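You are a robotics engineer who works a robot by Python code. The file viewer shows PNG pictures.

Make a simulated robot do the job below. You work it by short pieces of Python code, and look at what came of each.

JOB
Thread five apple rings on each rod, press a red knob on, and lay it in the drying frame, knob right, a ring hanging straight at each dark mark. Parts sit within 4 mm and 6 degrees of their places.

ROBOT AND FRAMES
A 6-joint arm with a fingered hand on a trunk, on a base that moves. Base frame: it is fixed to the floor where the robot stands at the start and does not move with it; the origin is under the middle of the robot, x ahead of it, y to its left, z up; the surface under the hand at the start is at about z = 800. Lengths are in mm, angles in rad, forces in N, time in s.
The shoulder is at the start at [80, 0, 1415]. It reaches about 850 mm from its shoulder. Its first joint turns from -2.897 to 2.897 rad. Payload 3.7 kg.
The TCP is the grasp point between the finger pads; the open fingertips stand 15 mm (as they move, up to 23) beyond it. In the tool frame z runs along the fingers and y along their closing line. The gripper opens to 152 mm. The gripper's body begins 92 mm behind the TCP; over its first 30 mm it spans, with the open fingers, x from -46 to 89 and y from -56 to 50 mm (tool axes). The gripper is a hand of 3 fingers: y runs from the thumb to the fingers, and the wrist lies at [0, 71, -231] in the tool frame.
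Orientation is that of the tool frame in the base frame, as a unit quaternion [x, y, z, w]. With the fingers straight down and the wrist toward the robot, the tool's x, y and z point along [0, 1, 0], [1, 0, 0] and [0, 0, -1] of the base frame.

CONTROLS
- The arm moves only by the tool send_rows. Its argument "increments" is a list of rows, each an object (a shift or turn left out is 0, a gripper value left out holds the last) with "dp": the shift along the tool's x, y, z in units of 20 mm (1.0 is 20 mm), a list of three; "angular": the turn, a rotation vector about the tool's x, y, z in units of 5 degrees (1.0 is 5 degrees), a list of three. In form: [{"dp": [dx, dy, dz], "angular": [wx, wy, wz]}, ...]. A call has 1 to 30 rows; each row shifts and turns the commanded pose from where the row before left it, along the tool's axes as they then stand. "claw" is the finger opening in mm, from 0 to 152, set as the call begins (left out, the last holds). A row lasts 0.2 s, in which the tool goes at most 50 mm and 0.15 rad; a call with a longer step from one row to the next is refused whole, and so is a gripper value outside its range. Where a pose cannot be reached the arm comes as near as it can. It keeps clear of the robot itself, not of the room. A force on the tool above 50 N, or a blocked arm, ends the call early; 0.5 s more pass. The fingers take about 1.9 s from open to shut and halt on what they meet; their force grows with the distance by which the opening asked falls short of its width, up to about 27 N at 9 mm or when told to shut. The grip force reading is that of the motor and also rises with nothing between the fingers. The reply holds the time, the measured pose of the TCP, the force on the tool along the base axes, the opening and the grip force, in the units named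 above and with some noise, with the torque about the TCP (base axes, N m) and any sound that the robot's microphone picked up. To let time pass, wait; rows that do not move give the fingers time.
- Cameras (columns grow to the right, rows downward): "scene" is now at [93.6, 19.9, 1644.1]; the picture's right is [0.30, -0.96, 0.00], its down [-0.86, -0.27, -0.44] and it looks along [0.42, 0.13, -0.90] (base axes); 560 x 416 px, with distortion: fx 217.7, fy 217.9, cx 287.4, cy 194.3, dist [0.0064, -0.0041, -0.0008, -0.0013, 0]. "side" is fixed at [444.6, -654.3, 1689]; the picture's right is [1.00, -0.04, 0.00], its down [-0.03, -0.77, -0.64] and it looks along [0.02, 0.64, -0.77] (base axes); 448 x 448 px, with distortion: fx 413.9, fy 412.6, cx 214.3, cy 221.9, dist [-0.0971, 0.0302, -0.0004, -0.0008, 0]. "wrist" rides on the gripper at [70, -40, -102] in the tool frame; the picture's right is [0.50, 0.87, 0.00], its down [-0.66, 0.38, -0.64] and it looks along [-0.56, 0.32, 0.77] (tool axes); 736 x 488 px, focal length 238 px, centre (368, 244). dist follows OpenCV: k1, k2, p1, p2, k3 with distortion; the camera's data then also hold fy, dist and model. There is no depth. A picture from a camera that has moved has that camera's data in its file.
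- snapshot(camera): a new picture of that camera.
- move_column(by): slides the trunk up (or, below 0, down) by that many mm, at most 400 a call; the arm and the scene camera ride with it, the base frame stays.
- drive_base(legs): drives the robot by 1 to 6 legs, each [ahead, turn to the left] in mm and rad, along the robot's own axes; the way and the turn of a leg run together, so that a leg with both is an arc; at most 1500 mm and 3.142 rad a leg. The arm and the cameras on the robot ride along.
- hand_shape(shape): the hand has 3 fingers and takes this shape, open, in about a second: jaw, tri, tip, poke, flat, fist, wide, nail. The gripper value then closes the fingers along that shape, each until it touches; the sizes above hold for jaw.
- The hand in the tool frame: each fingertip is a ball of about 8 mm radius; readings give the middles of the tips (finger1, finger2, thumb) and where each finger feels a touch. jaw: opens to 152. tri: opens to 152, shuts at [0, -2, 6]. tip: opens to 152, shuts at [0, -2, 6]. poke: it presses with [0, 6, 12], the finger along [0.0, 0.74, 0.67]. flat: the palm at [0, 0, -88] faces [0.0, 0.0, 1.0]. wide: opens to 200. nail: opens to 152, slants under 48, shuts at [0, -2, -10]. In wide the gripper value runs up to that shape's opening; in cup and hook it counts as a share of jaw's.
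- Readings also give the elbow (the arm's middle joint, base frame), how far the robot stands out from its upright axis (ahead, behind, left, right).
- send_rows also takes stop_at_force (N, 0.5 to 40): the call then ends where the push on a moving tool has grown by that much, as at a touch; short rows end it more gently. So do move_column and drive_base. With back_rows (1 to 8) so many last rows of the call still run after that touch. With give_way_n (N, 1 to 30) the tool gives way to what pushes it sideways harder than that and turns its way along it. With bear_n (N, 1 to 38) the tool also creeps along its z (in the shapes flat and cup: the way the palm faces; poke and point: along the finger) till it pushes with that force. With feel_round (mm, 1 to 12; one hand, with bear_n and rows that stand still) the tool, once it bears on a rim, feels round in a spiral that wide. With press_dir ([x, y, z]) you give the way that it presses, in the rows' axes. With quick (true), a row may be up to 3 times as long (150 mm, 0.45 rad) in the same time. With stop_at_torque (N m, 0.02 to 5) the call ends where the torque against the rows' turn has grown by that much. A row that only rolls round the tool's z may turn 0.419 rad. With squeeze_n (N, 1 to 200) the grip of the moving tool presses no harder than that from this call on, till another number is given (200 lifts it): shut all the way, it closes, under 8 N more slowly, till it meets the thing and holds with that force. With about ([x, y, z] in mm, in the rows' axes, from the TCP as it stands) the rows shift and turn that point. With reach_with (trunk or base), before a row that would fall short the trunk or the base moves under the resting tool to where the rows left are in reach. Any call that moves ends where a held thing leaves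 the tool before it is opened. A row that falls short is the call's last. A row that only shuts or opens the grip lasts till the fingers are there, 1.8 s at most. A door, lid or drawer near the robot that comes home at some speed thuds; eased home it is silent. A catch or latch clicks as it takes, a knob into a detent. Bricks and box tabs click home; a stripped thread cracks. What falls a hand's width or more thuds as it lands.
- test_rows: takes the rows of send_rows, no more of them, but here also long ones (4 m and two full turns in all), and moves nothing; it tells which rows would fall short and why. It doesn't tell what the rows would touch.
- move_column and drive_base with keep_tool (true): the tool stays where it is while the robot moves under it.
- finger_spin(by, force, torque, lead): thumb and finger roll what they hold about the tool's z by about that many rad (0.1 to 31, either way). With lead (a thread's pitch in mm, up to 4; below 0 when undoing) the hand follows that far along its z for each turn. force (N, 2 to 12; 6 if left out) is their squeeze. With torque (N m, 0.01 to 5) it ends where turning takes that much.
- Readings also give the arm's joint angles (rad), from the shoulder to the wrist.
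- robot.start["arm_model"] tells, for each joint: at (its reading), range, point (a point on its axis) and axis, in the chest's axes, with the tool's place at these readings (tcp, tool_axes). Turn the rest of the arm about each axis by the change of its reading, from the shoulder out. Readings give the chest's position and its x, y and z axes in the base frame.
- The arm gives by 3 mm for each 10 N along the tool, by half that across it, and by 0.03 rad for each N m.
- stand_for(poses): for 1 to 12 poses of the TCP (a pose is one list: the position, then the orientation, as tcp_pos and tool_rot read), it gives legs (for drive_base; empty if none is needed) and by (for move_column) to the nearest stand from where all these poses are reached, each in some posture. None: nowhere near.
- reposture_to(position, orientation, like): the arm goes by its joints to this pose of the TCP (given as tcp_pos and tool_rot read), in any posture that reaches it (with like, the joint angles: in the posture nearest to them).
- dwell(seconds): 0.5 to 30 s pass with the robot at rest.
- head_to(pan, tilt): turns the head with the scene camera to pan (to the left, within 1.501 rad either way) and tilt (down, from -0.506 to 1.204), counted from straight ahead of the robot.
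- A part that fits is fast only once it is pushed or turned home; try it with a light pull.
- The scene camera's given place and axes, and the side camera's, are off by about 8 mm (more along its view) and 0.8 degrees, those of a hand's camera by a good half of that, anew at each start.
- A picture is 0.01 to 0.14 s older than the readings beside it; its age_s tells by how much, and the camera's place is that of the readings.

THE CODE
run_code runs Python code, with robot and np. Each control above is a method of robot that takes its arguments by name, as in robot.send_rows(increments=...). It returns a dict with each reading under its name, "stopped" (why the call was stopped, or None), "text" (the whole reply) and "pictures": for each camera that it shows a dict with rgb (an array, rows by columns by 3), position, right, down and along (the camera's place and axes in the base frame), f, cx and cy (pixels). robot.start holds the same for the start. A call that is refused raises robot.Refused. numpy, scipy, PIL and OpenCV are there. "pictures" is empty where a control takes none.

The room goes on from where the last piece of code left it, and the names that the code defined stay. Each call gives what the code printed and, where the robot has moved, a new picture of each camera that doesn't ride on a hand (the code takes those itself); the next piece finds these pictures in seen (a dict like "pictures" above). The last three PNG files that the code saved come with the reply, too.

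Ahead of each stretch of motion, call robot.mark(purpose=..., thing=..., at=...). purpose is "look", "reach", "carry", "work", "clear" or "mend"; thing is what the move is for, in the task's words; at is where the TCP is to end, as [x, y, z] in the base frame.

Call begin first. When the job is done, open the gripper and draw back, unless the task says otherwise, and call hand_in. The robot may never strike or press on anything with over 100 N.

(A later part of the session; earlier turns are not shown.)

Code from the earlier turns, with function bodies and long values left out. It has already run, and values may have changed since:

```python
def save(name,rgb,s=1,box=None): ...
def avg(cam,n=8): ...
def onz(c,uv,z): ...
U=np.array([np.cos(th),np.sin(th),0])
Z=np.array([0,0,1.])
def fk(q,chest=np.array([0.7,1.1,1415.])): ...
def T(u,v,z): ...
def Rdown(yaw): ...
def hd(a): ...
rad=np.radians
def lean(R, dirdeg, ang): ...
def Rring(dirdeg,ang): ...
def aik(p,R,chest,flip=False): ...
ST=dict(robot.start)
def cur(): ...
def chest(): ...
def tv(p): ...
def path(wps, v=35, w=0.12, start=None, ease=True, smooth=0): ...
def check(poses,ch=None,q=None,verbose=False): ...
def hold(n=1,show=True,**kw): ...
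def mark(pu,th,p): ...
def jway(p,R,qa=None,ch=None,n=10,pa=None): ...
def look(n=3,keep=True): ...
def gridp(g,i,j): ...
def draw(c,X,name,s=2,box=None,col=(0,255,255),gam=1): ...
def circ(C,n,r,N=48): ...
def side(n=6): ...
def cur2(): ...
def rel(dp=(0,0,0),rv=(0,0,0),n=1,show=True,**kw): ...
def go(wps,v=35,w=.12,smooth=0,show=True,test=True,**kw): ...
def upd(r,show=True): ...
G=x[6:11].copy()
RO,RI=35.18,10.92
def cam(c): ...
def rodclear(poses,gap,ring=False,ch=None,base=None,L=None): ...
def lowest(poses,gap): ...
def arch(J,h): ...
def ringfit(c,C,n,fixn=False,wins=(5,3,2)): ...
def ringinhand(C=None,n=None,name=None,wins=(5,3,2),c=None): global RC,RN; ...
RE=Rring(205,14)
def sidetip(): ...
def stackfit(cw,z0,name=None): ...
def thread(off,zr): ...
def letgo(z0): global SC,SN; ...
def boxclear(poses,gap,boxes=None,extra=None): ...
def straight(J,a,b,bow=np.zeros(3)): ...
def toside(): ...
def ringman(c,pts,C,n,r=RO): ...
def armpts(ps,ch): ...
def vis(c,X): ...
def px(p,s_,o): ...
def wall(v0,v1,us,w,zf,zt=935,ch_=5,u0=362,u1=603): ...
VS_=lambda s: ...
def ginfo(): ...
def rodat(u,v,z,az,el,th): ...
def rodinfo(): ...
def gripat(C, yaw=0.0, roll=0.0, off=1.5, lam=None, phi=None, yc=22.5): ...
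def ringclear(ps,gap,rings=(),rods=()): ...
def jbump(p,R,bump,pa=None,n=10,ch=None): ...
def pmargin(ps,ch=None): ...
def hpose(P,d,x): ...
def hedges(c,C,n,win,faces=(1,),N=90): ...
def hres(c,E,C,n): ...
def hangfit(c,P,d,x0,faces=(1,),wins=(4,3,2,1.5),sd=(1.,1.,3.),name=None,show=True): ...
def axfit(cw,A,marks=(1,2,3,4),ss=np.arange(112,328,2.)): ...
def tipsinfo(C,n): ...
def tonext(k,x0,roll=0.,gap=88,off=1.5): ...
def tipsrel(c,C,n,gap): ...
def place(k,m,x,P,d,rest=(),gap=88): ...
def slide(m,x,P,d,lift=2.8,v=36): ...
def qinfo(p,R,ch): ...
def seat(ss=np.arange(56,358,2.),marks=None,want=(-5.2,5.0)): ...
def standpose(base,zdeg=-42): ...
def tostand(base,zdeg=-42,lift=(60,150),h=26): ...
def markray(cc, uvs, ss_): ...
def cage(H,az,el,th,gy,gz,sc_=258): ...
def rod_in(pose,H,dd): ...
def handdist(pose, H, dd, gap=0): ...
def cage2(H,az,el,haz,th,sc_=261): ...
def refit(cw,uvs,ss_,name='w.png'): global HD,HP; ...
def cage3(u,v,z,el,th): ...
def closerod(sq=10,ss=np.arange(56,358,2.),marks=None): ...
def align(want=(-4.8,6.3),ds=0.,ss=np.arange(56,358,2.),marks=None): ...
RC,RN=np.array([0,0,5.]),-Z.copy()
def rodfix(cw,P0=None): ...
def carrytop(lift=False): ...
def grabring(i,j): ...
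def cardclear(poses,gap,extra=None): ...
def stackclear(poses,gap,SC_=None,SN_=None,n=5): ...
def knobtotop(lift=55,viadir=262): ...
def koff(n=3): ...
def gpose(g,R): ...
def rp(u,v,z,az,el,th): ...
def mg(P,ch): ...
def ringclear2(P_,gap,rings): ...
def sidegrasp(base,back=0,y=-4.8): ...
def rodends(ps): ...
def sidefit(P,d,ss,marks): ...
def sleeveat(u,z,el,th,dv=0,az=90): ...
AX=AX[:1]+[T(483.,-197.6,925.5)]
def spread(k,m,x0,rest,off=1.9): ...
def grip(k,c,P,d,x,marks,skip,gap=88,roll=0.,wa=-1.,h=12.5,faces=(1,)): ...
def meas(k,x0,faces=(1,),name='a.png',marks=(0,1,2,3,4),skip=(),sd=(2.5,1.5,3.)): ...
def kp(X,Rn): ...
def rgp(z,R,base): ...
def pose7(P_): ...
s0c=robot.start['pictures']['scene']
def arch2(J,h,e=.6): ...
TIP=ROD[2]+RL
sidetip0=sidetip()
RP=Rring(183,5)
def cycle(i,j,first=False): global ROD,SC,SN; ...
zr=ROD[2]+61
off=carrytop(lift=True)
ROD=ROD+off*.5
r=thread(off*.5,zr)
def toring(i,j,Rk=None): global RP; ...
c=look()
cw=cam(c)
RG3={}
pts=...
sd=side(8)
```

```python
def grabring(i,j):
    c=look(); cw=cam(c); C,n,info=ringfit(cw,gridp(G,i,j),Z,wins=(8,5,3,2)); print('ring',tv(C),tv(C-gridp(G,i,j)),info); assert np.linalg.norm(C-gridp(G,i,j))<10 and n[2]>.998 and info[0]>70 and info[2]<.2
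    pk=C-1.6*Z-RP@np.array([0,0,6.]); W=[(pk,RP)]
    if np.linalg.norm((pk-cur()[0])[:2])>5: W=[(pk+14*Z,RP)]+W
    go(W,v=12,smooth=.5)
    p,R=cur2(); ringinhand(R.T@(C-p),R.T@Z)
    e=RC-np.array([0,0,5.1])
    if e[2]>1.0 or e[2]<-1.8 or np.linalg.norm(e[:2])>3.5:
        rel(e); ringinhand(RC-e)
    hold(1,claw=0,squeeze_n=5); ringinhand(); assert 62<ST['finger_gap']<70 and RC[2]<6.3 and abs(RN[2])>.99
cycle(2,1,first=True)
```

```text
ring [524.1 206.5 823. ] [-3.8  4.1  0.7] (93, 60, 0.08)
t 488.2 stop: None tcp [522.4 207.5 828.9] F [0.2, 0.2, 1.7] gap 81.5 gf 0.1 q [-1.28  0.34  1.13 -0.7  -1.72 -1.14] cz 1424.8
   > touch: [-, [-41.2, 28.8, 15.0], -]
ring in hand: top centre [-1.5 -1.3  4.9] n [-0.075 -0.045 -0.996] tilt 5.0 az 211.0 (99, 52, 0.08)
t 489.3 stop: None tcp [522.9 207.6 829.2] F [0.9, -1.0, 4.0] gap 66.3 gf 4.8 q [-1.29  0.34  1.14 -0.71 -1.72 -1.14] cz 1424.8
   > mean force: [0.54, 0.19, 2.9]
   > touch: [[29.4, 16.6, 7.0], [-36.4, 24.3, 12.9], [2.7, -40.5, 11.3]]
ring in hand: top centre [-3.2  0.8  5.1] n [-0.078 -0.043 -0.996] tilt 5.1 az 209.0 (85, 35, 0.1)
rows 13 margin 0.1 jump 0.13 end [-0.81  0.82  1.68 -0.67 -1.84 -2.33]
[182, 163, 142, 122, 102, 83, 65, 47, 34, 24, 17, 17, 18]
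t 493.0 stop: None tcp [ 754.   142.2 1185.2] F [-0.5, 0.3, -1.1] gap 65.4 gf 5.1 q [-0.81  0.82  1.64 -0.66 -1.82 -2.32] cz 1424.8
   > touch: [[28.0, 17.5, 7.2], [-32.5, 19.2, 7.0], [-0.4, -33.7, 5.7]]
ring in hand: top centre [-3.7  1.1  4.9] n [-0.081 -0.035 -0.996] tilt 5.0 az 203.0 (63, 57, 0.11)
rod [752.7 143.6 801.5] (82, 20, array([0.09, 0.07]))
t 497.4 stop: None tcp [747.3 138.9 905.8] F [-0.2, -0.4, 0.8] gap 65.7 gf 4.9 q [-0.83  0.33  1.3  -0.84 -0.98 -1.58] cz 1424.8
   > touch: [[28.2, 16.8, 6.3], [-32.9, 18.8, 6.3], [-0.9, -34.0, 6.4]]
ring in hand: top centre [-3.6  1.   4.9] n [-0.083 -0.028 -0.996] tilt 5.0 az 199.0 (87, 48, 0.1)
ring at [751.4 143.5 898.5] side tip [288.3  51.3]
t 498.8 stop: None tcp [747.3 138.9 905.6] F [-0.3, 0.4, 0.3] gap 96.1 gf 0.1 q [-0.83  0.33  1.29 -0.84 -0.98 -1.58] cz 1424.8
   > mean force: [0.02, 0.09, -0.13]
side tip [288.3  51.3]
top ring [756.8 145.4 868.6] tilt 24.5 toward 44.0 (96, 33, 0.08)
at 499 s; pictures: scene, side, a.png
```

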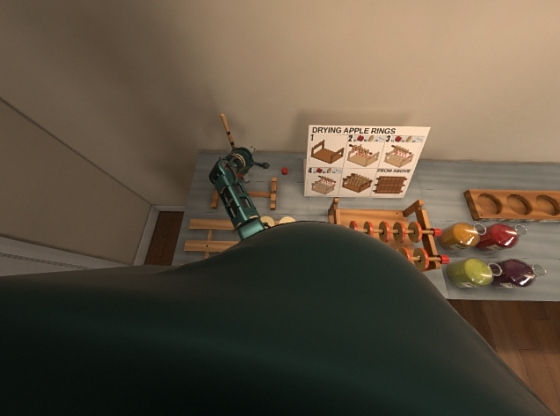

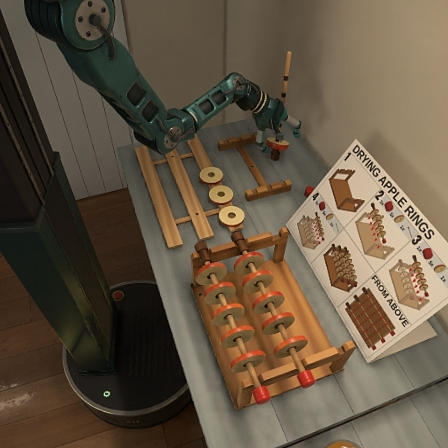

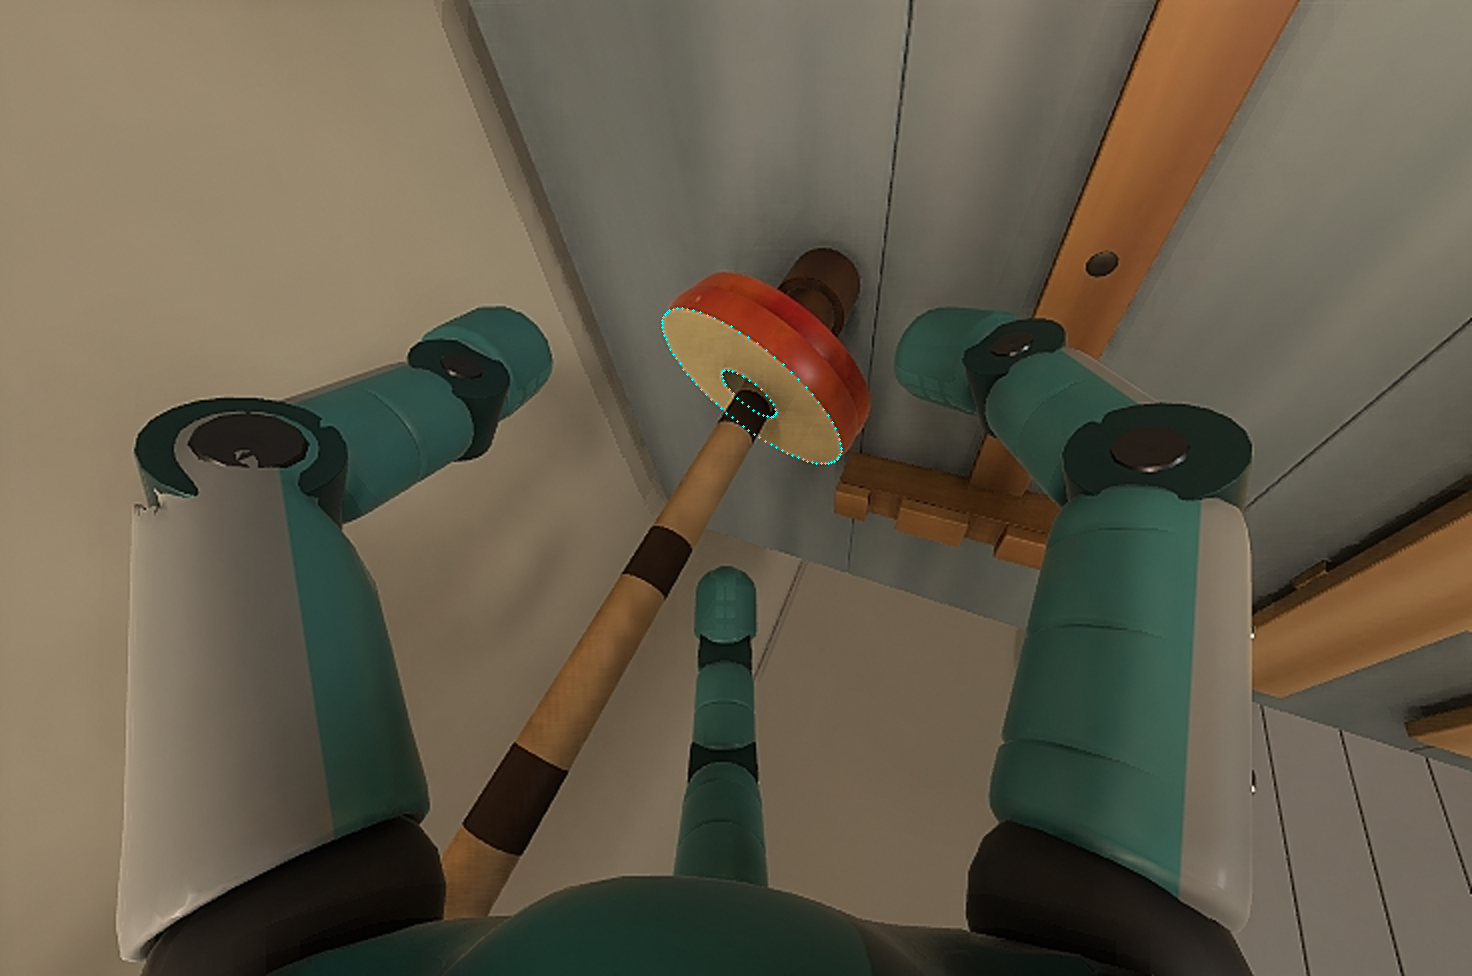

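```python
RP3=Rring(200,5); cycle(2,2)
```

```text
rows 7 margin 0.43 jump 0.17 end [-1.12  0.03  1.67 -0.74 -1.57 -1.64]
[38, 61, 91, 125, 159, 175] [875, 884, 884, 874, 860, 844, 835] [28, 41, 52, 71, 100, 132, 150]
t 500.7 stop: None tcp [526.6 114.9 857.6] F [0.7, 0.1, -0.6] gap 81.7 gf 0.0 q [-1.12  0.03  1.68 -0.74 -1.58 -1.64] cz 1424.8
ring [528.  116.  822.7] [ 0.1 -0.   0.4] (119, 60, 0.09)
t 502.0 stop: None tcp [527.9 116.4 826.3] F [-2.2, -0.5, 5.2] gap 81.8 gf 0.1 q [-1.11  0.04  1.54 -0.74 -1.48 -1.57] cz 1424.7
   > touch: [-, [-40.4, 29.2, 14.5], -]
ring in hand: top centre [ 0.6 -0.1  4. ] n [-0.08  -0.04  -0.996] tilt 5.1 az 206.0 (120, 60, 0.08)
t 503.1 stop: None tcp [528.2 116.7 826.6] F [-1.6, 0.3, 5.1] gap 67.0 gf 5.0 q [-1.11  0.04  1.55 -0.74 -1.48 -1.57] cz 1424.6
   > mean force: [-1.32, 0.57, 5.31]
   > touch: [[27.8, 16.6, 6.7], [-39.3, 26.7, 15.1], [1.8, -32.3, 5.8]]
ring in hand: top centre [-4.2  3.7  4.8] n [-0.082 -0.04  -0.996] tilt 5.2 az 206.0 (102, 60, 0.1)
rows 13 margin 0.11 jump 0.17 end [-0.81  0.82  1.67 -0.66 -1.83 -2.33]
[174, 153, 131, 109, 89, 72, 57, 46, 36, 26, 21, 18, 16]
t 506.3 stop: None tcp [ 753.2  138.9 1189.5] F [-0.1, 0.3, -0.5] gap 65.6 gf 5.2 q [-0.81  0.83  1.65 -0.67 -1.83 -2.33] cz 1424.8
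   > touch: [[27.8, 17.9, 7.6], [-35.1, 20.5, 6.6], [0.4, -32.0, 5.5]]
ring in hand: top centre [-4.1  3.1  4.5] n [-0.09  -0.034 -0.995] tilt 5.5 az 201.0 (69, 55, 0.09)
rod [752.9 142.7 801.5] (84, 20, array([0.09, 0.07]))
t 511.1 stop: None tcp [750.2 136.  909.5] F [0.0, 0.6, -0.7] gap 65.5 gf 4.9 q [-0.82  0.34  1.3  -0.83 -0.98 -1.6 ] cz 1424.8
   > touch: [[28.3, 16.8, 6.3], [-35.4, 19.6, 6.0], [0.4, -32.4, 5.9]]
ring in hand: top centre [-3.6  3.   4.5] n [-0.076 -0.029 -0.997] tilt 4.7 az 201.0 (90, 48, 0.11)
ring at [752.1 142.7 902.6] side tip [288.3  51.3]
t 512.5 stop: None tcp [750.4 136.2 909.7] F [-0.7, -0.8, -0.3] gap 96.4 gf 0.0 q [-0.82  0.34  1.3  -0.83 -0.98 -1.6 ] cz 1424.8
   > mean force: [0.06, 0.16, -0.25]
side tip [288.3  51.2]
top ring [756.3 145.5 878.6] tilt 24.1 toward 45.0 (99, 38, 0.08)
at 513 s; pictures: scene, side, a.png
```

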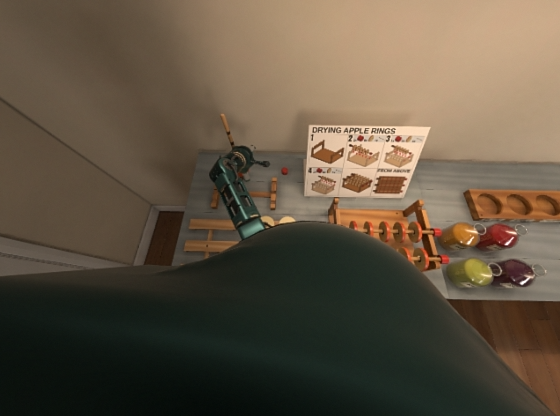

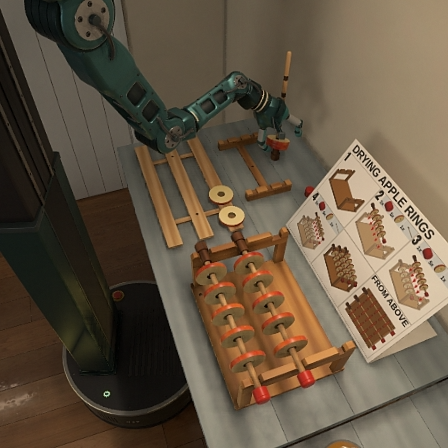

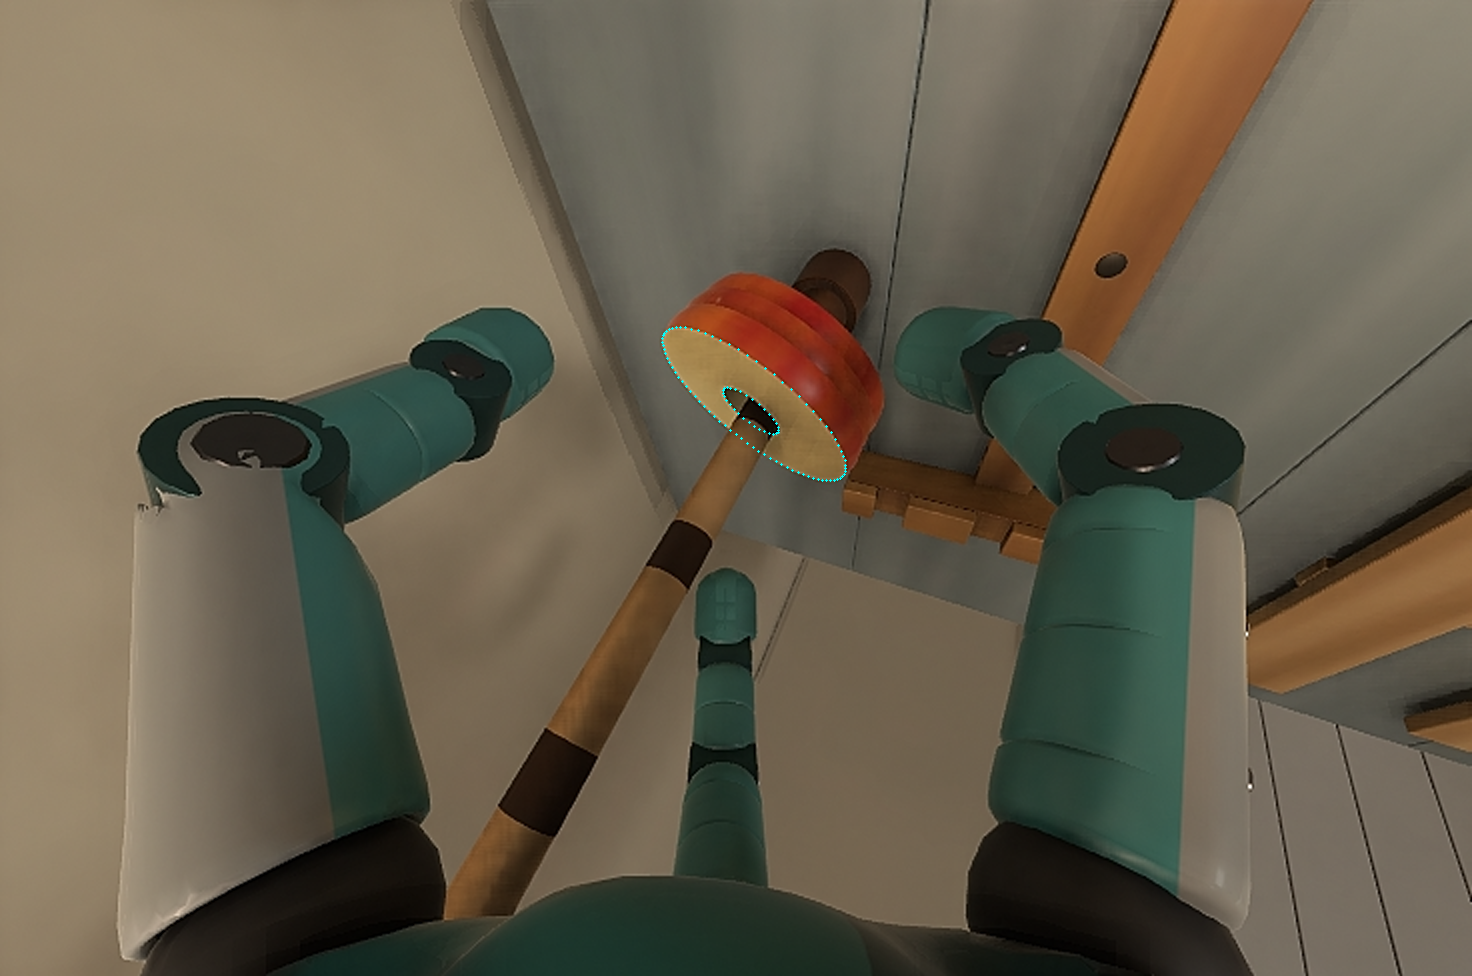

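```python
def grabring(i,j):
    c=look(); cw=cam(c); C,n,info=ringfit(cw,gridp(G,i,j),Z,wins=(8,5,3,2)); print('ring',tv(C),tv(C-gridp(G,i,j)),info); assert np.linalg.norm(C-gridp(G,i,j))<10 and n[2]>.998 and info[0]>70 and info[2]<.2
    pk=C-.8*Z-RP@np.array([0,0,6.]); W=[(pk,RP)]
    if np.linalg.norm((pk-cur()[0])[:2])>5: W=[(pk+14*Z,RP)]+W
    go(W,v=12,smooth=.5)
    p,R=cur2(); ringinhand(R.T@(C-p),R.T@Z)
    e=RC-np.array([0,0,5.2])
    if e[2]>1.0 or e[2]<-1.8 or np.linalg.norm(e[:2])>3.5:
        rel(e); ringinhand(RC-e)
    hold(1,claw=0,squeeze_n=5); ringinhand(); assert 62<ST['finger_gap']<70 and RC[2]<6.4 and abs(RN[2])>.99
cycle(2,3)
```

```text
rows 8 margin 0.58 jump 0.18 end [-0.88 -0.14  1.84 -0.69 -1.43 -1.82]
[34, 62, 94, 127, 159, 190, 205] [878, 887, 888, 881, 869, 856, 842, 835] [23, 38, 52, 74, 101, 133, 164, 179]
t 514.6 stop: None tcp [531.1  29.7 858.6] F [1.0, 0.3, -0.4] gap 82.1 gf 0.0 q [-0.87 -0.13  1.84 -0.68 -1.43 -1.84] cz 1424.8
ring [529.   30.6 822.8] [0.9 1.  0.5] (120, 60, 0.09)
t 515.6 stop: None tcp [526.5  31.5 826.9] F [0.7, -0.1, 3.1] gap 81.6 gf 0.0 q [-0.89 -0.13  1.72 -0.71 -1.35 -1.75] cz 1424.9
   > touch: [-, [-39.7, 29.0, 15.1], -]
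ring in hand: top centre [ 0.1 -2.   5.1] n [-0.069 -0.043 -0.997] tilt 4.7 az 212.0 (120, 60, 0.1)
t 516.7 stop: None tcp [526.7  33.1 828. ] F [-1.1, 0.8, 3.5] gap 66.5 gf 4.9 q [-0.89 -0.13  1.73 -0.7  -1.35 -1.75] cz 1424.8
   > mean force: [-0.3, 0.71, 3.3]
   > touch: [[30.1, 17.3, 5.7], [-36.6, 23.6, 11.0], [-0.4, -33.0, 5.5]]
ring in hand: top centre [-3.4  2.   4.9] n [-0.079 -0.04  -0.996] tilt 5.1 az 207.0 (104, 60, 0.09)
rows 13 margin 0.11 jump 0.18 end [-0.81  0.82  1.67 -0.67 -1.84 -2.33]
[202, 177, 151, 125, 101, 81, 63, 49, 37, 28, 22, 18, 17]
t 519.8 stop: None tcp [ 750.2  137.7 1187.8] F [0.8, 0.2, -0.1] gap 65.1 gf 5.0 q [-0.82  0.81  1.68 -0.68 -1.83 -2.34] cz 1424.9
   > touch: [[30.5, 17.3, 7.1], [-33.4, 19.9, 6.8], [-1.0, -32.9, 6.4]]
ring in hand: top centre [-3.3  1.8  5.2] n [-0.085 -0.035 -0.996] tilt 5.3 az 202.0 (59, 60, 0.1)
rod [753.4 143.6 801.5] (83, 20, array([0.1 , 0.08]))
t 523.8 stop: None tcp [748.6 141.6 924.1] F [0.8, -0.3, -0.2] gap 65.1 gf 5.1 q [-0.83  0.34  1.35 -0.81 -1.02 -1.63] cz 1424.9
   > touch: [[29.9, 17.2, 6.4], [-33.6, 20.8, 7.8], [-0.6, -33.3, 5.6]]
ring in hand: top centre [-3.2  1.8  5.3] n [-0.087 -0.029 -0.996] tilt 5.3 az 199.0 (82, 47, 0.1)
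ring at [752.4 147.1 915.4] side tip [288.3  51.2]
t 525.2 stop: None tcp [748.4 141.5 924.4] F [-0.4, -0.6, -0.3] gap 96.3 gf 0.0 q [-0.83  0.34  1.35 -0.81 -1.03 -1.64] cz 1424.9
   > mean force: [-0.16, 0.07, -0.16]
side tip [288.2  51.2]
top ring [756.8 144.2 869.4] tilt 16.3 toward 12.0 (100, 47, 0.08)
at 525 s; pictures: scene, side, a.png
```

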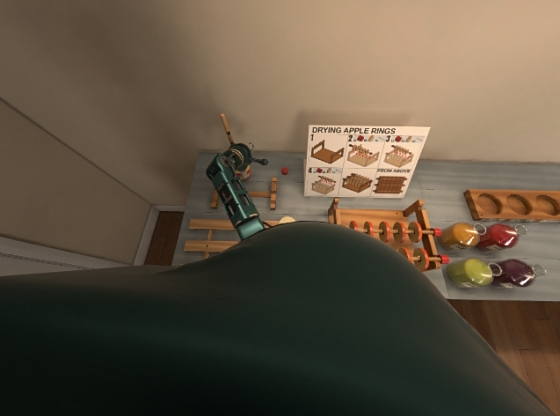

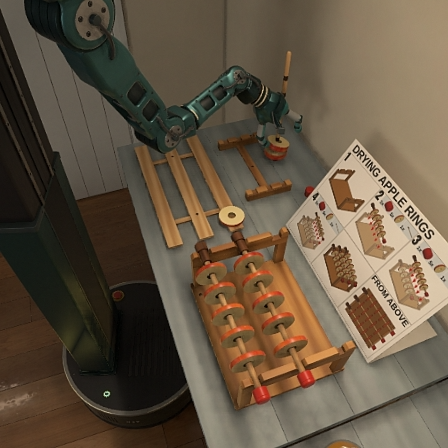

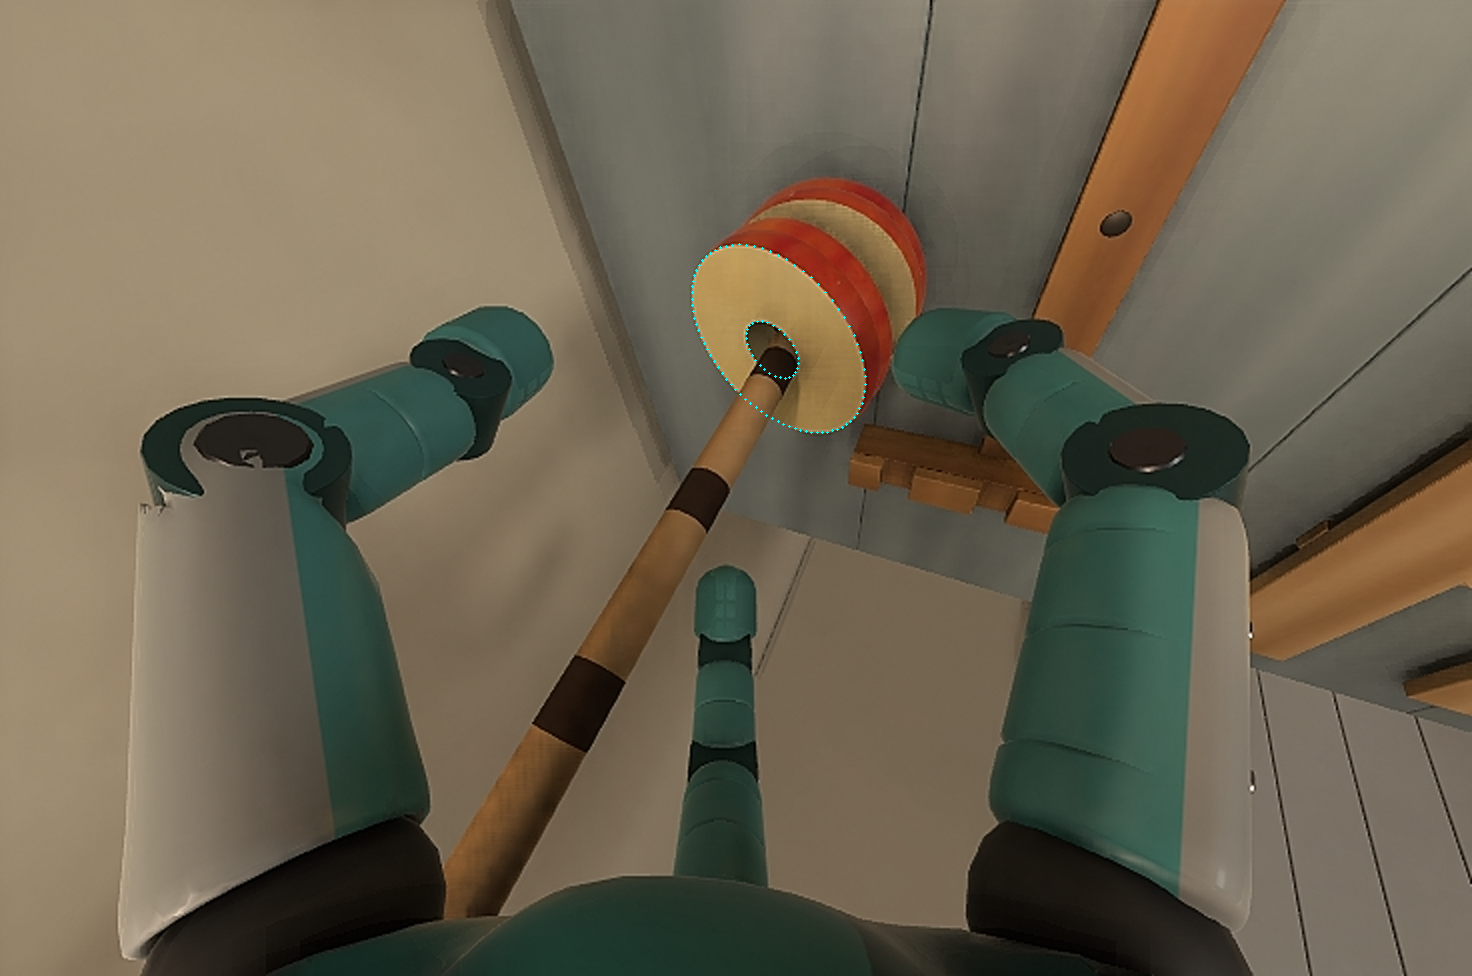

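```python
print(boxclear([(gridp(G,2,4)+4*Z,RP3),(gridp(G,2,4)+34*Z,RP3)],82),ringclear([(gridp(G,2,4)+4*Z,RP3)],82,(),[AX[0],AX[1]]))
cycle(2,4)
```

```text
[62, 64] [35]
rows 9 margin 0.63 jump 0.17 end [-0.54 -0.24  1.93 -0.58 -1.22 -2.09]
[33, 55, 85, 118, 153, 189, 223, 240] [893, 901, 901, 892, 881, 869, 856, 842, 835] [33, 60, 65, 76, 99, 130, 163, 197, 215]
t 527.5 stop: None tcp [527.1 -59.5 854.3] F [1.2, -0.6, 0.4] gap 81.5 gf 0.0 q [-0.53 -0.24  1.92 -0.57 -1.21 -2.1 ] cz 1423.9
ring [528.5 -56.5 822.2] [ 0.3  0.3 -0.1] (120, 60, 0.09)
t 528.7 stop: None tcp [529.  -54.2 827.8] F [-0.2, -1.1, 0.2] gap 81.5 gf 0.2 q [-0.55 -0.23  1.82 -0.6  -1.14 -2.03] cz 1423.9
ring in hand: top centre [ 1.4 -0.6  5.8] n [-0.073 -0.04  -0.997] tilt 4.8 az 208.0 (120, 60, 0.09)
t 529.8 stop: None tcp [530.  -55.1 828.2] F [0.2, 0.2, -0.1] gap 67.4 gf 5.3 q [-0.55 -0.23  1.82 -0.6  -1.14 -2.03] cz 1423.9
   > mean force: [0.17, -0.04, -0.17]
   > touch: [[32.8, 17.4, 7.7], [-30.7, 18.9, 6.6], [-1.7, -34.9, 6.9]]
ring in hand: top centre [-0.4  0.4  6.1] n [-0.075 -0.039 -0.996] tilt 4.8 az 207.0 (105, 60, 0.09)
rows 14 margin 0.12 jump 0.19 end [-0.81  0.83  1.66 -0.67 -1.84 -2.33]
[238, 214, 187, 160, 135, 112, 91, 72, 56, 44, 32, 23, 19, 18]
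t 533.2 stop: None tcp [ 750.7  144.  1190.4] F [-0.6, 0.1, 0.0] gap 66.8 gf 4.6 q [-0.82  0.83  1.66 -0.68 -1.83 -2.32] cz 1423.9
   > touch: [[31.3, 17.5, 7.3], [-31.8, 19.0, 8.4], [-0.9, -35.0, 7.4]]
ring in hand: top centre [-0.6  0.3  6.2] n [-0.089 -0.04  -0.995] tilt 5.6 az 204.0 (73, 60, 0.09)
rod [752.3 144.7 801.5] (84, 20, array([0.11, 0.1 ]))
t 533.9 stop: stopped in row 2: the held thing left the tool; the commanded pose is now the measured one tcp [ 750.9  143.7 1190.5] F [0.5, -0.1, -0.6] gap 44.7 gf 0.1 q [-0.82  0.82  1.66 -0.68 -1.83 -2.32] cz 1423.9
   > heard: thud
   > stopped in row 2: the held thing left the tool; the commanded pose is now the measured one
ring in hand: top centre [-8.1 -7.5 21.6] n [ 0.022 -0.945 -0.325] tilt 71.0 az 271.0 (23, 5, 0.1)
ring at [ 763.1  150.3 1170.4] side tip [288.1  53. ]
Traceback (most recent call last):
  File "code248", line 2, in <module>
    cycle(2,4)
    ~~~~~^^^^^
  File "code241", line 9, in cycle
    off=carrytop(lift=True); t0=sidetip0; r=thread(off,zr); assert not r['stopped'] and np.abs(sidetip()-t0).max()<2.5 and RC[2]<7.5
                                                                   ^^^^^^^^^^^^^^^^^^^^^^^^^^^^^^^^^^^^^^^^^^^^^^^^^^^^^^^^^^^^^^^^^
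AssertionError
at 536 s; pictures: scene, side
```

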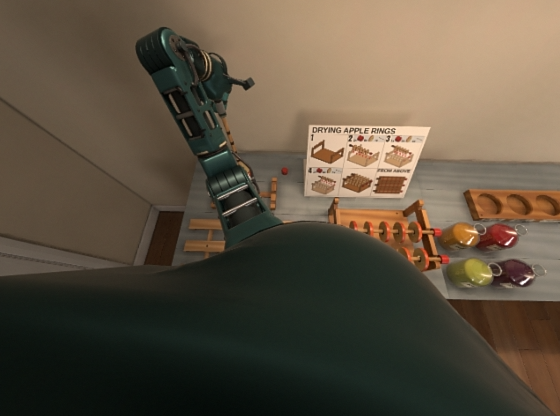

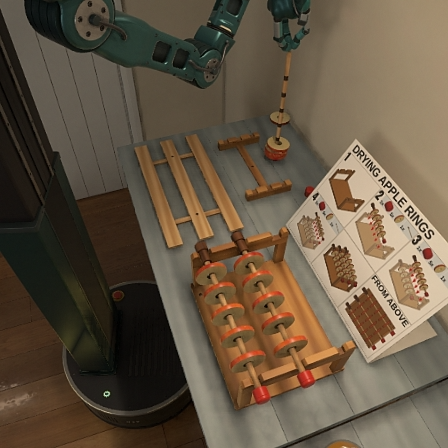

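```python
s=avg('side',4); save('d.png',s['rgb'],6,(235,20,330,180)); c=look(); save('w.png',c['rgb'],4,(270,40,470,280)); print(ST['clock'],sidetip(),sidetip0)
```

```text
533.9 [288.2  53. ] [288.5  51.4]
at 536 s; pictures: d.png, w.png
```

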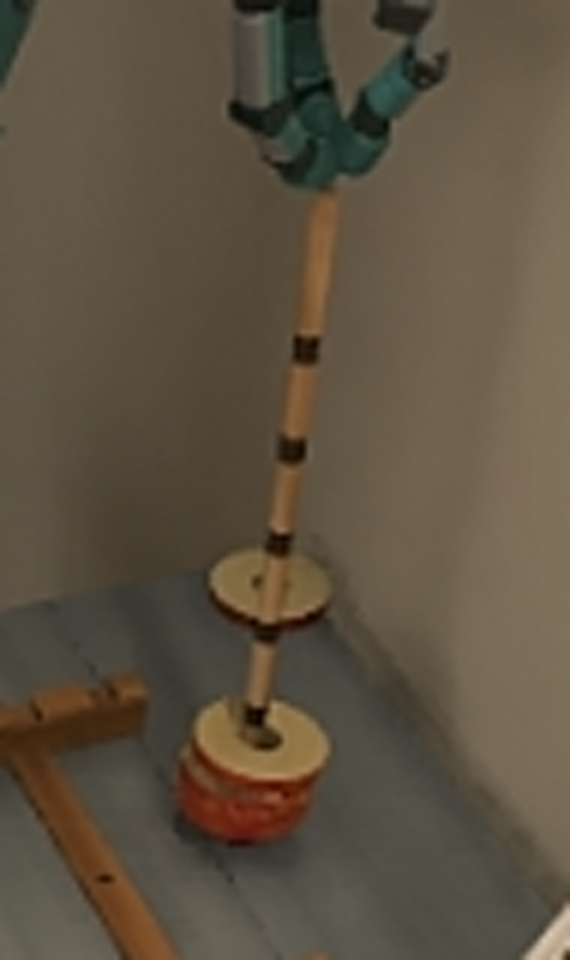

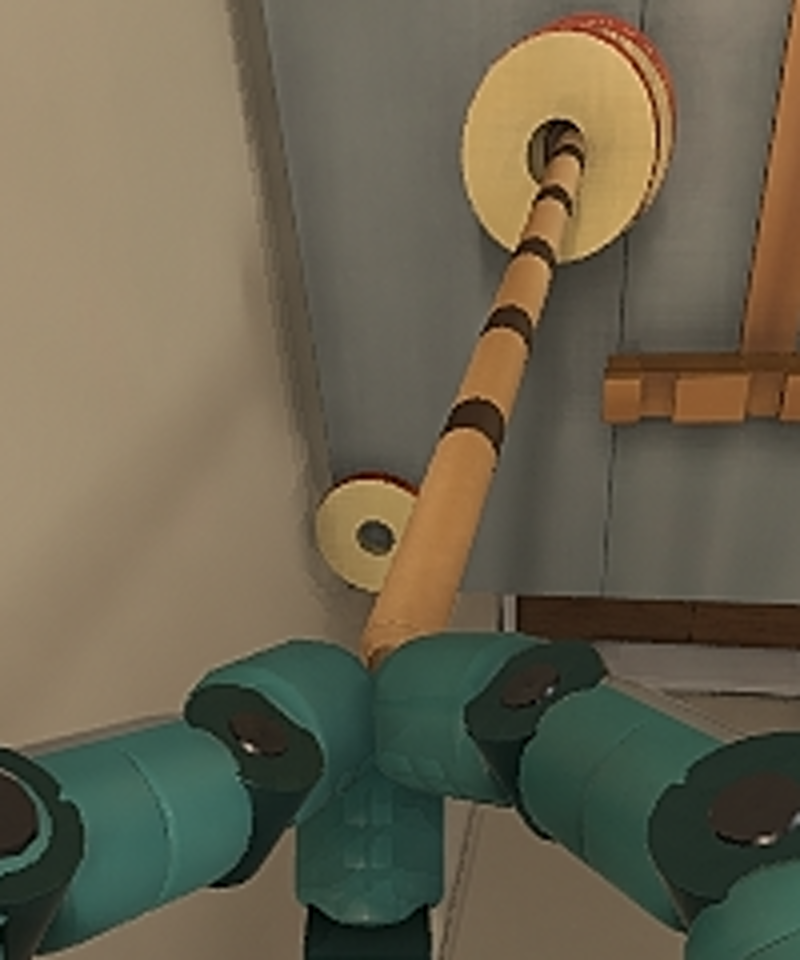

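```python
cw=cam(c); sd=side(8); C0_=onz(cw,[270+375/4,40+536/4],810.4)[0]; print(tv(C0_),tv(onz(sd,[235+270/6,20+583/6],810.4)))
C,n,info=ringfit(cw,C0_,Z,wins=(6,4,2)); print(tv(C),n.round(3),info); CF=C.copy()
Cx,n,info=ringfit(cw,C0_,Z,fixn=True,wins=(6,4,2)); print(tv(Cx),info)
draw(cw,np.r_[circ(C,n,RO,60),circ(C,n,RI,20),[T(u,v,801.3) for u in(880,890,900) for v in range(150,400,10)],[T(u,v,801.3) for v in(375,385,395) for u in range(700,900,10)]],'w.png',8,(320,120,440,220))
draw(sd,np.r_[circ(C,Z,RO,60),[T(u,v,801.3) for u in(880,900) for v in range(150,400,20)]],'d.png',10,(250,95,320,160))
P,info=rodfix(cw); print('rod',tv(P),info); SC,SN=stackfit(cw,869.4)
```

```text
[858.  330.7 810.4] [[857.5 329.1 810.4]]
Traceback (most recent call last):
  File "code37", line 12, in ringfit
    s=least_squares(f,np.zeros(5),loss='cauchy' if win<4 else 'soft_l1',x_scale='jac'); x=s.x; C=C+x[:3]; n=nrm(n+x[3]*a+x[4]*b)
  File "code37", line 11, in <lambda>
    f=lambda x:np.r_[ringres(c,E,C+x[:3],n+x[3]*a+x[4]*b,RO,RI)/.3,x[:3]/20,x[3:]/(1e-4 if fixn else .3)]
                     ~~~~~~~^^^^^^^^^^^^^^^^^^^^^^^^^^^^^^^^^^^
  File "code14", line 30, in ringres
    n=n/np.linalg.norm(n); d=ray(c,E[:,:2]); t=((C-c['position'])@n)/(d@n); X=c['position']+d*t[:,None]
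                             ~~~^^^^^^^^^^^
  File "code2", line 18, in ray
    K,D=KD(c); p=cv2.undistortPoints(np.array(uv,float).reshape(-1,1,2),K,D).reshape(-1,2)
                 ~~~~~~~~~~~~~~~~~~~^^^^^^^^^^^^^^^^^^^^^^^^^^^^^^^^^^^^^^^^
cv2.error: OpenCV(4.12.0) /io/opencv/modules/calib3d/src/undistort.dispatch.cpp:347: error: (-215:Assertion failed) CV_IS_MAT(_src) && CV_IS_MAT(_dst) && (_src->rows == 1 || _src->cols == 1) && (_dst->rows == 1 || _dst->cols == 1) && _src->cols + _src->rows - 1 == _dst->rows + _dst->cols - 1 && (CV_MAT_TYPE(_src->type) == CV_32FC2 || CV_MAT_TYPE(_src->type) == CV_64FC2) && (CV_MAT_TYPE(_dst->type) == CV_32FC2 || CV_MAT_TYPE(_dst->type) == CV_64FC2) in function 'cvUndistortPointsInternal'
at 536 s; pictures: none, as the robot has not moved
```

```python
CF=T(858,330.5,810.4)
draw(cw,np.r_[circ(CF,Z,RO,60),circ(CF,Z,RI,20),[T(u,v,801.3) for u in(880,890,900) for v in range(150,400,10)],[T(u,v,801.3) for v in(375,385) for u in range(700,900,10)]],'w.png',9,(320,110,440,210),gam=.6)
draw(sd,np.r_[circ(CF,Z,RO,60),[T(u,v,801.3) for u in(880,900) for v in range(150,400,20)]],'d.png',12,(250,95,320,160),gam=.6)
P,info=rodfix(cw); print('rod',tv(P),info)
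```

```text
rod [753.2 143.8 801.5] (107, 20, array([0.08, 0.07]))
at 536 s; pictures: w.png, d.png
```

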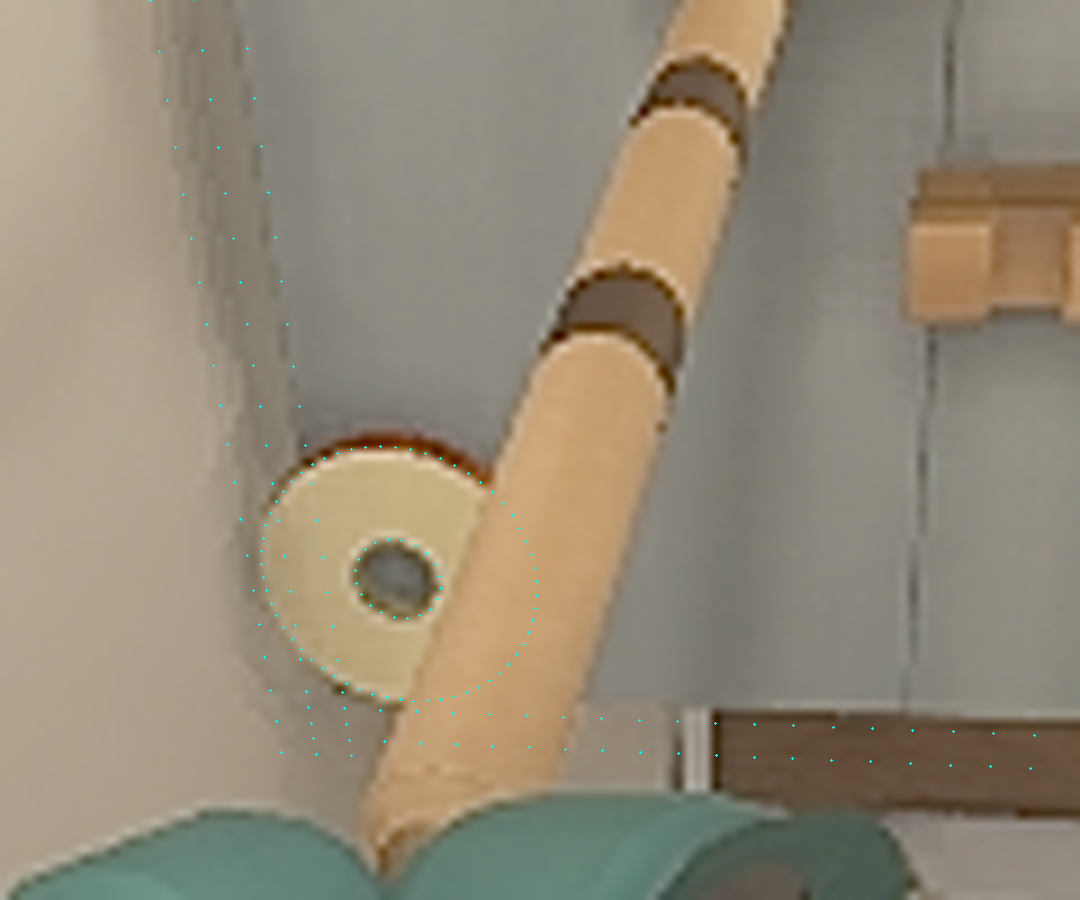

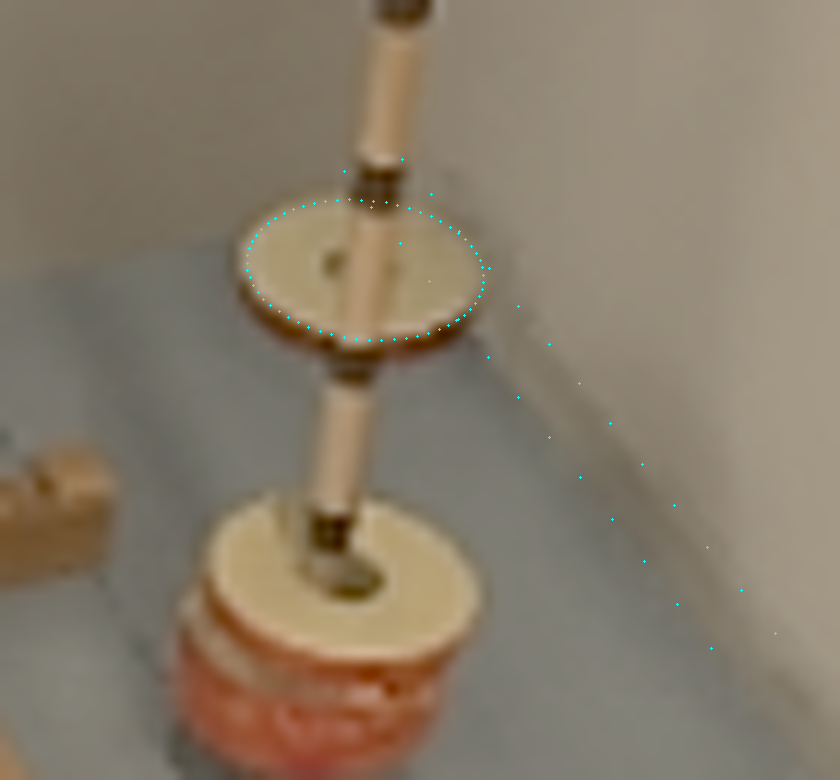

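```python
print('baseboard foot',tv(onz(cw,[[399,195],[399,208]],0)),tv(onz(s0c,[[180,192],[195,192.5]],0)))
print('left edge',tv(onz(cw,[[320+600/9,110+708/9],[320+1000/9,110+716/9]],801.3)))
BOXR={'Lrest':(np.array([598,236,800]),np.array([738,259,829])),'Rrest':(np.array([598,-5,800]),np.array([738,18,829])),'tray':(np.array([335,-105,800]),np.array([548,337,814])),'wall':(np.array([895,-600,0]),np.array([1000,600,2000]))}
def Rdrag(yaw,ld,la): return lean(Rdown(rad(yaw)),ld,la)
F1=np.array([7.,4,6])
def dragpose(C,R,up=0.): return C+(4+up)*Z-R@F1,R
def elbowlow(P_,ch):
    q=aik(*P_,ch); return None if q is None else tv(fk(q,ch)[2][2]).round().astype(int).tolist()
for cz in(1170,1200,1230):
  ch=np.array([chest()[0],0,cz])
  for dr,ld,la in((245,225,35),(240,222,32),(250,225,38),(240,215,40)):
    R_=Rdrag(dr-60,ld,la); P_=dragpose(CF,R_); P2_=dragpose(T(640,322,810.4),R_)
    print(cz,dr,ld,la,qinfo(*P_,ch),'rod',rodclear([P_,dragpose(T(760,326,810.4),R_)],0,ch=ch),'end',mg(P2_,ch),elbowlow(P2_,ch),boxclear([P_,dragpose(T(730,326,810.4),R_),P2_],0,BOXR))
```

```text
baseboard foot [[ 880.5  949.7    0. ]
 [ 880.8 1053.6    0. ]] [[906.7 905.7   0. ]
 [903.6 779.    0. ]]
left edge [[809.1 373.1 801.3]
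 [707.7 371.1 801.3]]
1170 245 225 35 (0.73, [-0.89, 0.91, 0.77, -0.52, -0.53, -2.18]) rod [50, 55] end 0.75 [337, 48, 863] [0, 8, 4]
1170 240 222 32 (0.63, [-0.91, 0.98, 0.66, -0.64, -0.6, -2.04]) rod [63, 56] end 0.8 [344, 62, 871] [-1, 11, 7]
1170 250 225 38 (0.7, [-0.88, 0.85, 0.84, -0.45, -0.45, -2.3]) rod [43, 56] end 0.73 [329, 35, 856] [4, 6, 2]
1170 240 215 40 (0.78, [-0.94, 0.85, 0.82, -0.88, -0.55, -1.84]) rod [76, 53] end 0.78 [324, 47, 859] [8, 11, 7]
1200 245 225 35 (0.58, [-0.89, 0.93, 0.62, -0.67, -0.42, -2.02]) rod [50, 55] end 0.82 [331, 39, 888] [0, 8, 4]
1200 240 222 32 (0.42, [-0.91, 1.02, 0.46, -0.82, -0.48, -1.83]) rod [63, 56] end 0.86 [338, 53, 895] [-1, 11, 7]
1200 250 225 38 (0.67, [-0.88, 0.86, 0.7, -0.6, -0.34, -2.13]) rod [43, 56] end 0.8 [323, 27, 882] [4, 6, 2]
1200 240 215 40 (0.63, [-0.94, 0.87, 0.67, -1.08, -0.48, -1.61]) rod [76, 53] end 0.86 [318, 39, 884] [8, 11, 7]
1230 245 225 35 None rod [50, 55] end 0.9 [326, 32, 914] [0, 8, 4]
1230 240 222 32 None rod [64, 56] end 0.94 [332, 46, 921] [-1, 11, 7]
1230 250 225 38 (0.43, [-0.88, 0.92, 0.46, -1.08, -0.22, -1.64]) rod [43, 56] end 0.88 [318, 21, 908] [4, 6, 2]
1230 240 215 40 (0.32, [-0.94, 0.96, 0.36, -1.52, -0.42, -1.12]) rod [76, 53] end 0.94 [314, 33, 912] [8, 11, 7]
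at 536 s; pictures: none, as the robot has not moved
```

```python
CZ=1197.; chL=np.array([chest()[0],0,CZ]); RD=Rdrag(180,218,36); CE=T(592,322,810.4)
print(qinfo(*dragpose(CF,RD),chL))
for la in(36,28,20):
    RE_=Rdrag(180,218,la); ps=path([dragpose(CE,RE_)],v=25,start=dragpose(CF,RD)); print(la,pmargin(ps,chL),qinfo(*ps[-1],chL),elbowlow(ps[-1],chL),min(rodclear(ps,0,ch=chL)),boxclear(ps,0,BOXR),min(stackclear(ps,0)))
for cz in(1385,1400):
    ch=np.array([chest()[0],0,cz]); print(cz,'table grip',qinfo(CE+6*Z,Rdown(rad(180)),ch),'strip',qinfo(T(522,310,828),Rring(240,5),ch),'top',mg(rgp(TIP+18,RE,ROD),ch))
p,R=cur2(); dz=chest()[2]-CZ; pre=dragpose(CF-35*U,RD,48); pre0=(pre[0]+dz*Z,RD)
w1=(p+18*Z+25*hd(rad(150)),R); J=jway(*pre0,qa=aik(*w1,chest()),pa=w1); J=straight(J,w1[0],pre0[0],25*Z-25*U)
pp=path([w1]+J,v=42,w=.13,smooth=1); check(pp); print(pmargin(pp),rodclear(pp,0),boxclear(pp,0,BOXR),sep='\n'); print([tv(a).round().astype(int).tolist() for a,_ in pp])
print([rodclear([(pre0[0]-t*Z,RD)],0,ch=chest()-t*Z)[0] for t in np.linspace(0,dz,8)])
```

```text
(0.58, [-0.93, 0.92, 0.62, -0.9, -0.5, -1.78])
36 (0.72, 0.2) (0.74, [-1.35, 0.27, 1.83, -0.86, -1.17, -1.98]) [304, 36, 877] 55 [15, 36, 20, 13, 12, 11, 10, 10, 9, 8, 15, 6] 34
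28 (0.71, 0.19) (0.71, [-1.33, 0.35, 1.78, -0.76, -1.29, -2.11]) [320, 58, 889] 58 [15, 37, 23, 14, 13, 12, 12, 12, 11, 11, 21, 14] 39
20 (0.6, 0.18) (0.6, [-1.3, 0.45, 1.71, -0.69, -1.41, -2.21]) [338, 80, 904] 61 [14, 37, 25, 15, 14, 14, 14, 14, 15, 15, 23, 21] 43
1385 table grip (0.69, [-1.25, 0.64, 0.73, -0.66, -1.03, -1.93]) strip (0.78, [-1.36, 0.36, 1.26, -0.65, -1.23, -1.94]) top 0.11
1400 table grip (0.55, [-1.25, 0.68, 0.59, -0.7, -0.95, -1.86]) strip (0.83, [-1.36, 0.36, 1.19, -0.66, -1.18, -1.9]) top 0.13
rows 8 margin 0.13 jump 0.22 end [-0.97  0.79  1.09 -0.63 -0.77 -2.12]
(0.13, 0.22)
[18, 33, 54, 68, 58, 52, 67, 81]
[117, 123, 119, 108, 91, 71, 49, 38]
[[738, 152, 1201], [733, 180, 1202], [739, 211, 1194], [751, 242, 1179], [769, 271, 1158], [790, 298, 1135], [812, 323, 1111], [823, 334, 1098]]
[81, 81, 81, 81, 81, 81, 81, 81]
at 536 s; pictures: none, as the robot has not moved
```

```python
mark('mend','fallen apple ring',dragpose(CF,RD)[0])
r=go([w1]+J,v=42,w=.13,smooth=1); assert not r['stopped']
r=upd(robot.move_column(by=CZ-chest()[2])); print(sidetip())
c=look(); cw=cam(c); draw(cw,np.r_[circ(CF,Z,RO,60),circ(CF,Z,RI,20),[T(u,v,801.3) for u in(882,) for v in range(150,380,10)],[T(u,373,801.3) for u in range(700,890,10)]],'w.png',2,gam=.7)
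```

```text
t 538.2 stop: None tcp [ 819.9  333.4 1095. ] F [0.1, -0.5, 0.1] gap 0.3 gf 5.0 q [-0.97  0.77  1.1  -0.63 -0.77 -2.12] cz 1423.9
t 541.3 stop: None tcp [820.3 335.  870.3] F [0.7, 0.7, 0.1] gap 0.3 gf 4.8 q [-0.97  0.78  1.1  -0.63 -0.78 -2.12] cz 1195.6
[288.4  51.3]
at 544 s; pictures: scene, side, w.png
```

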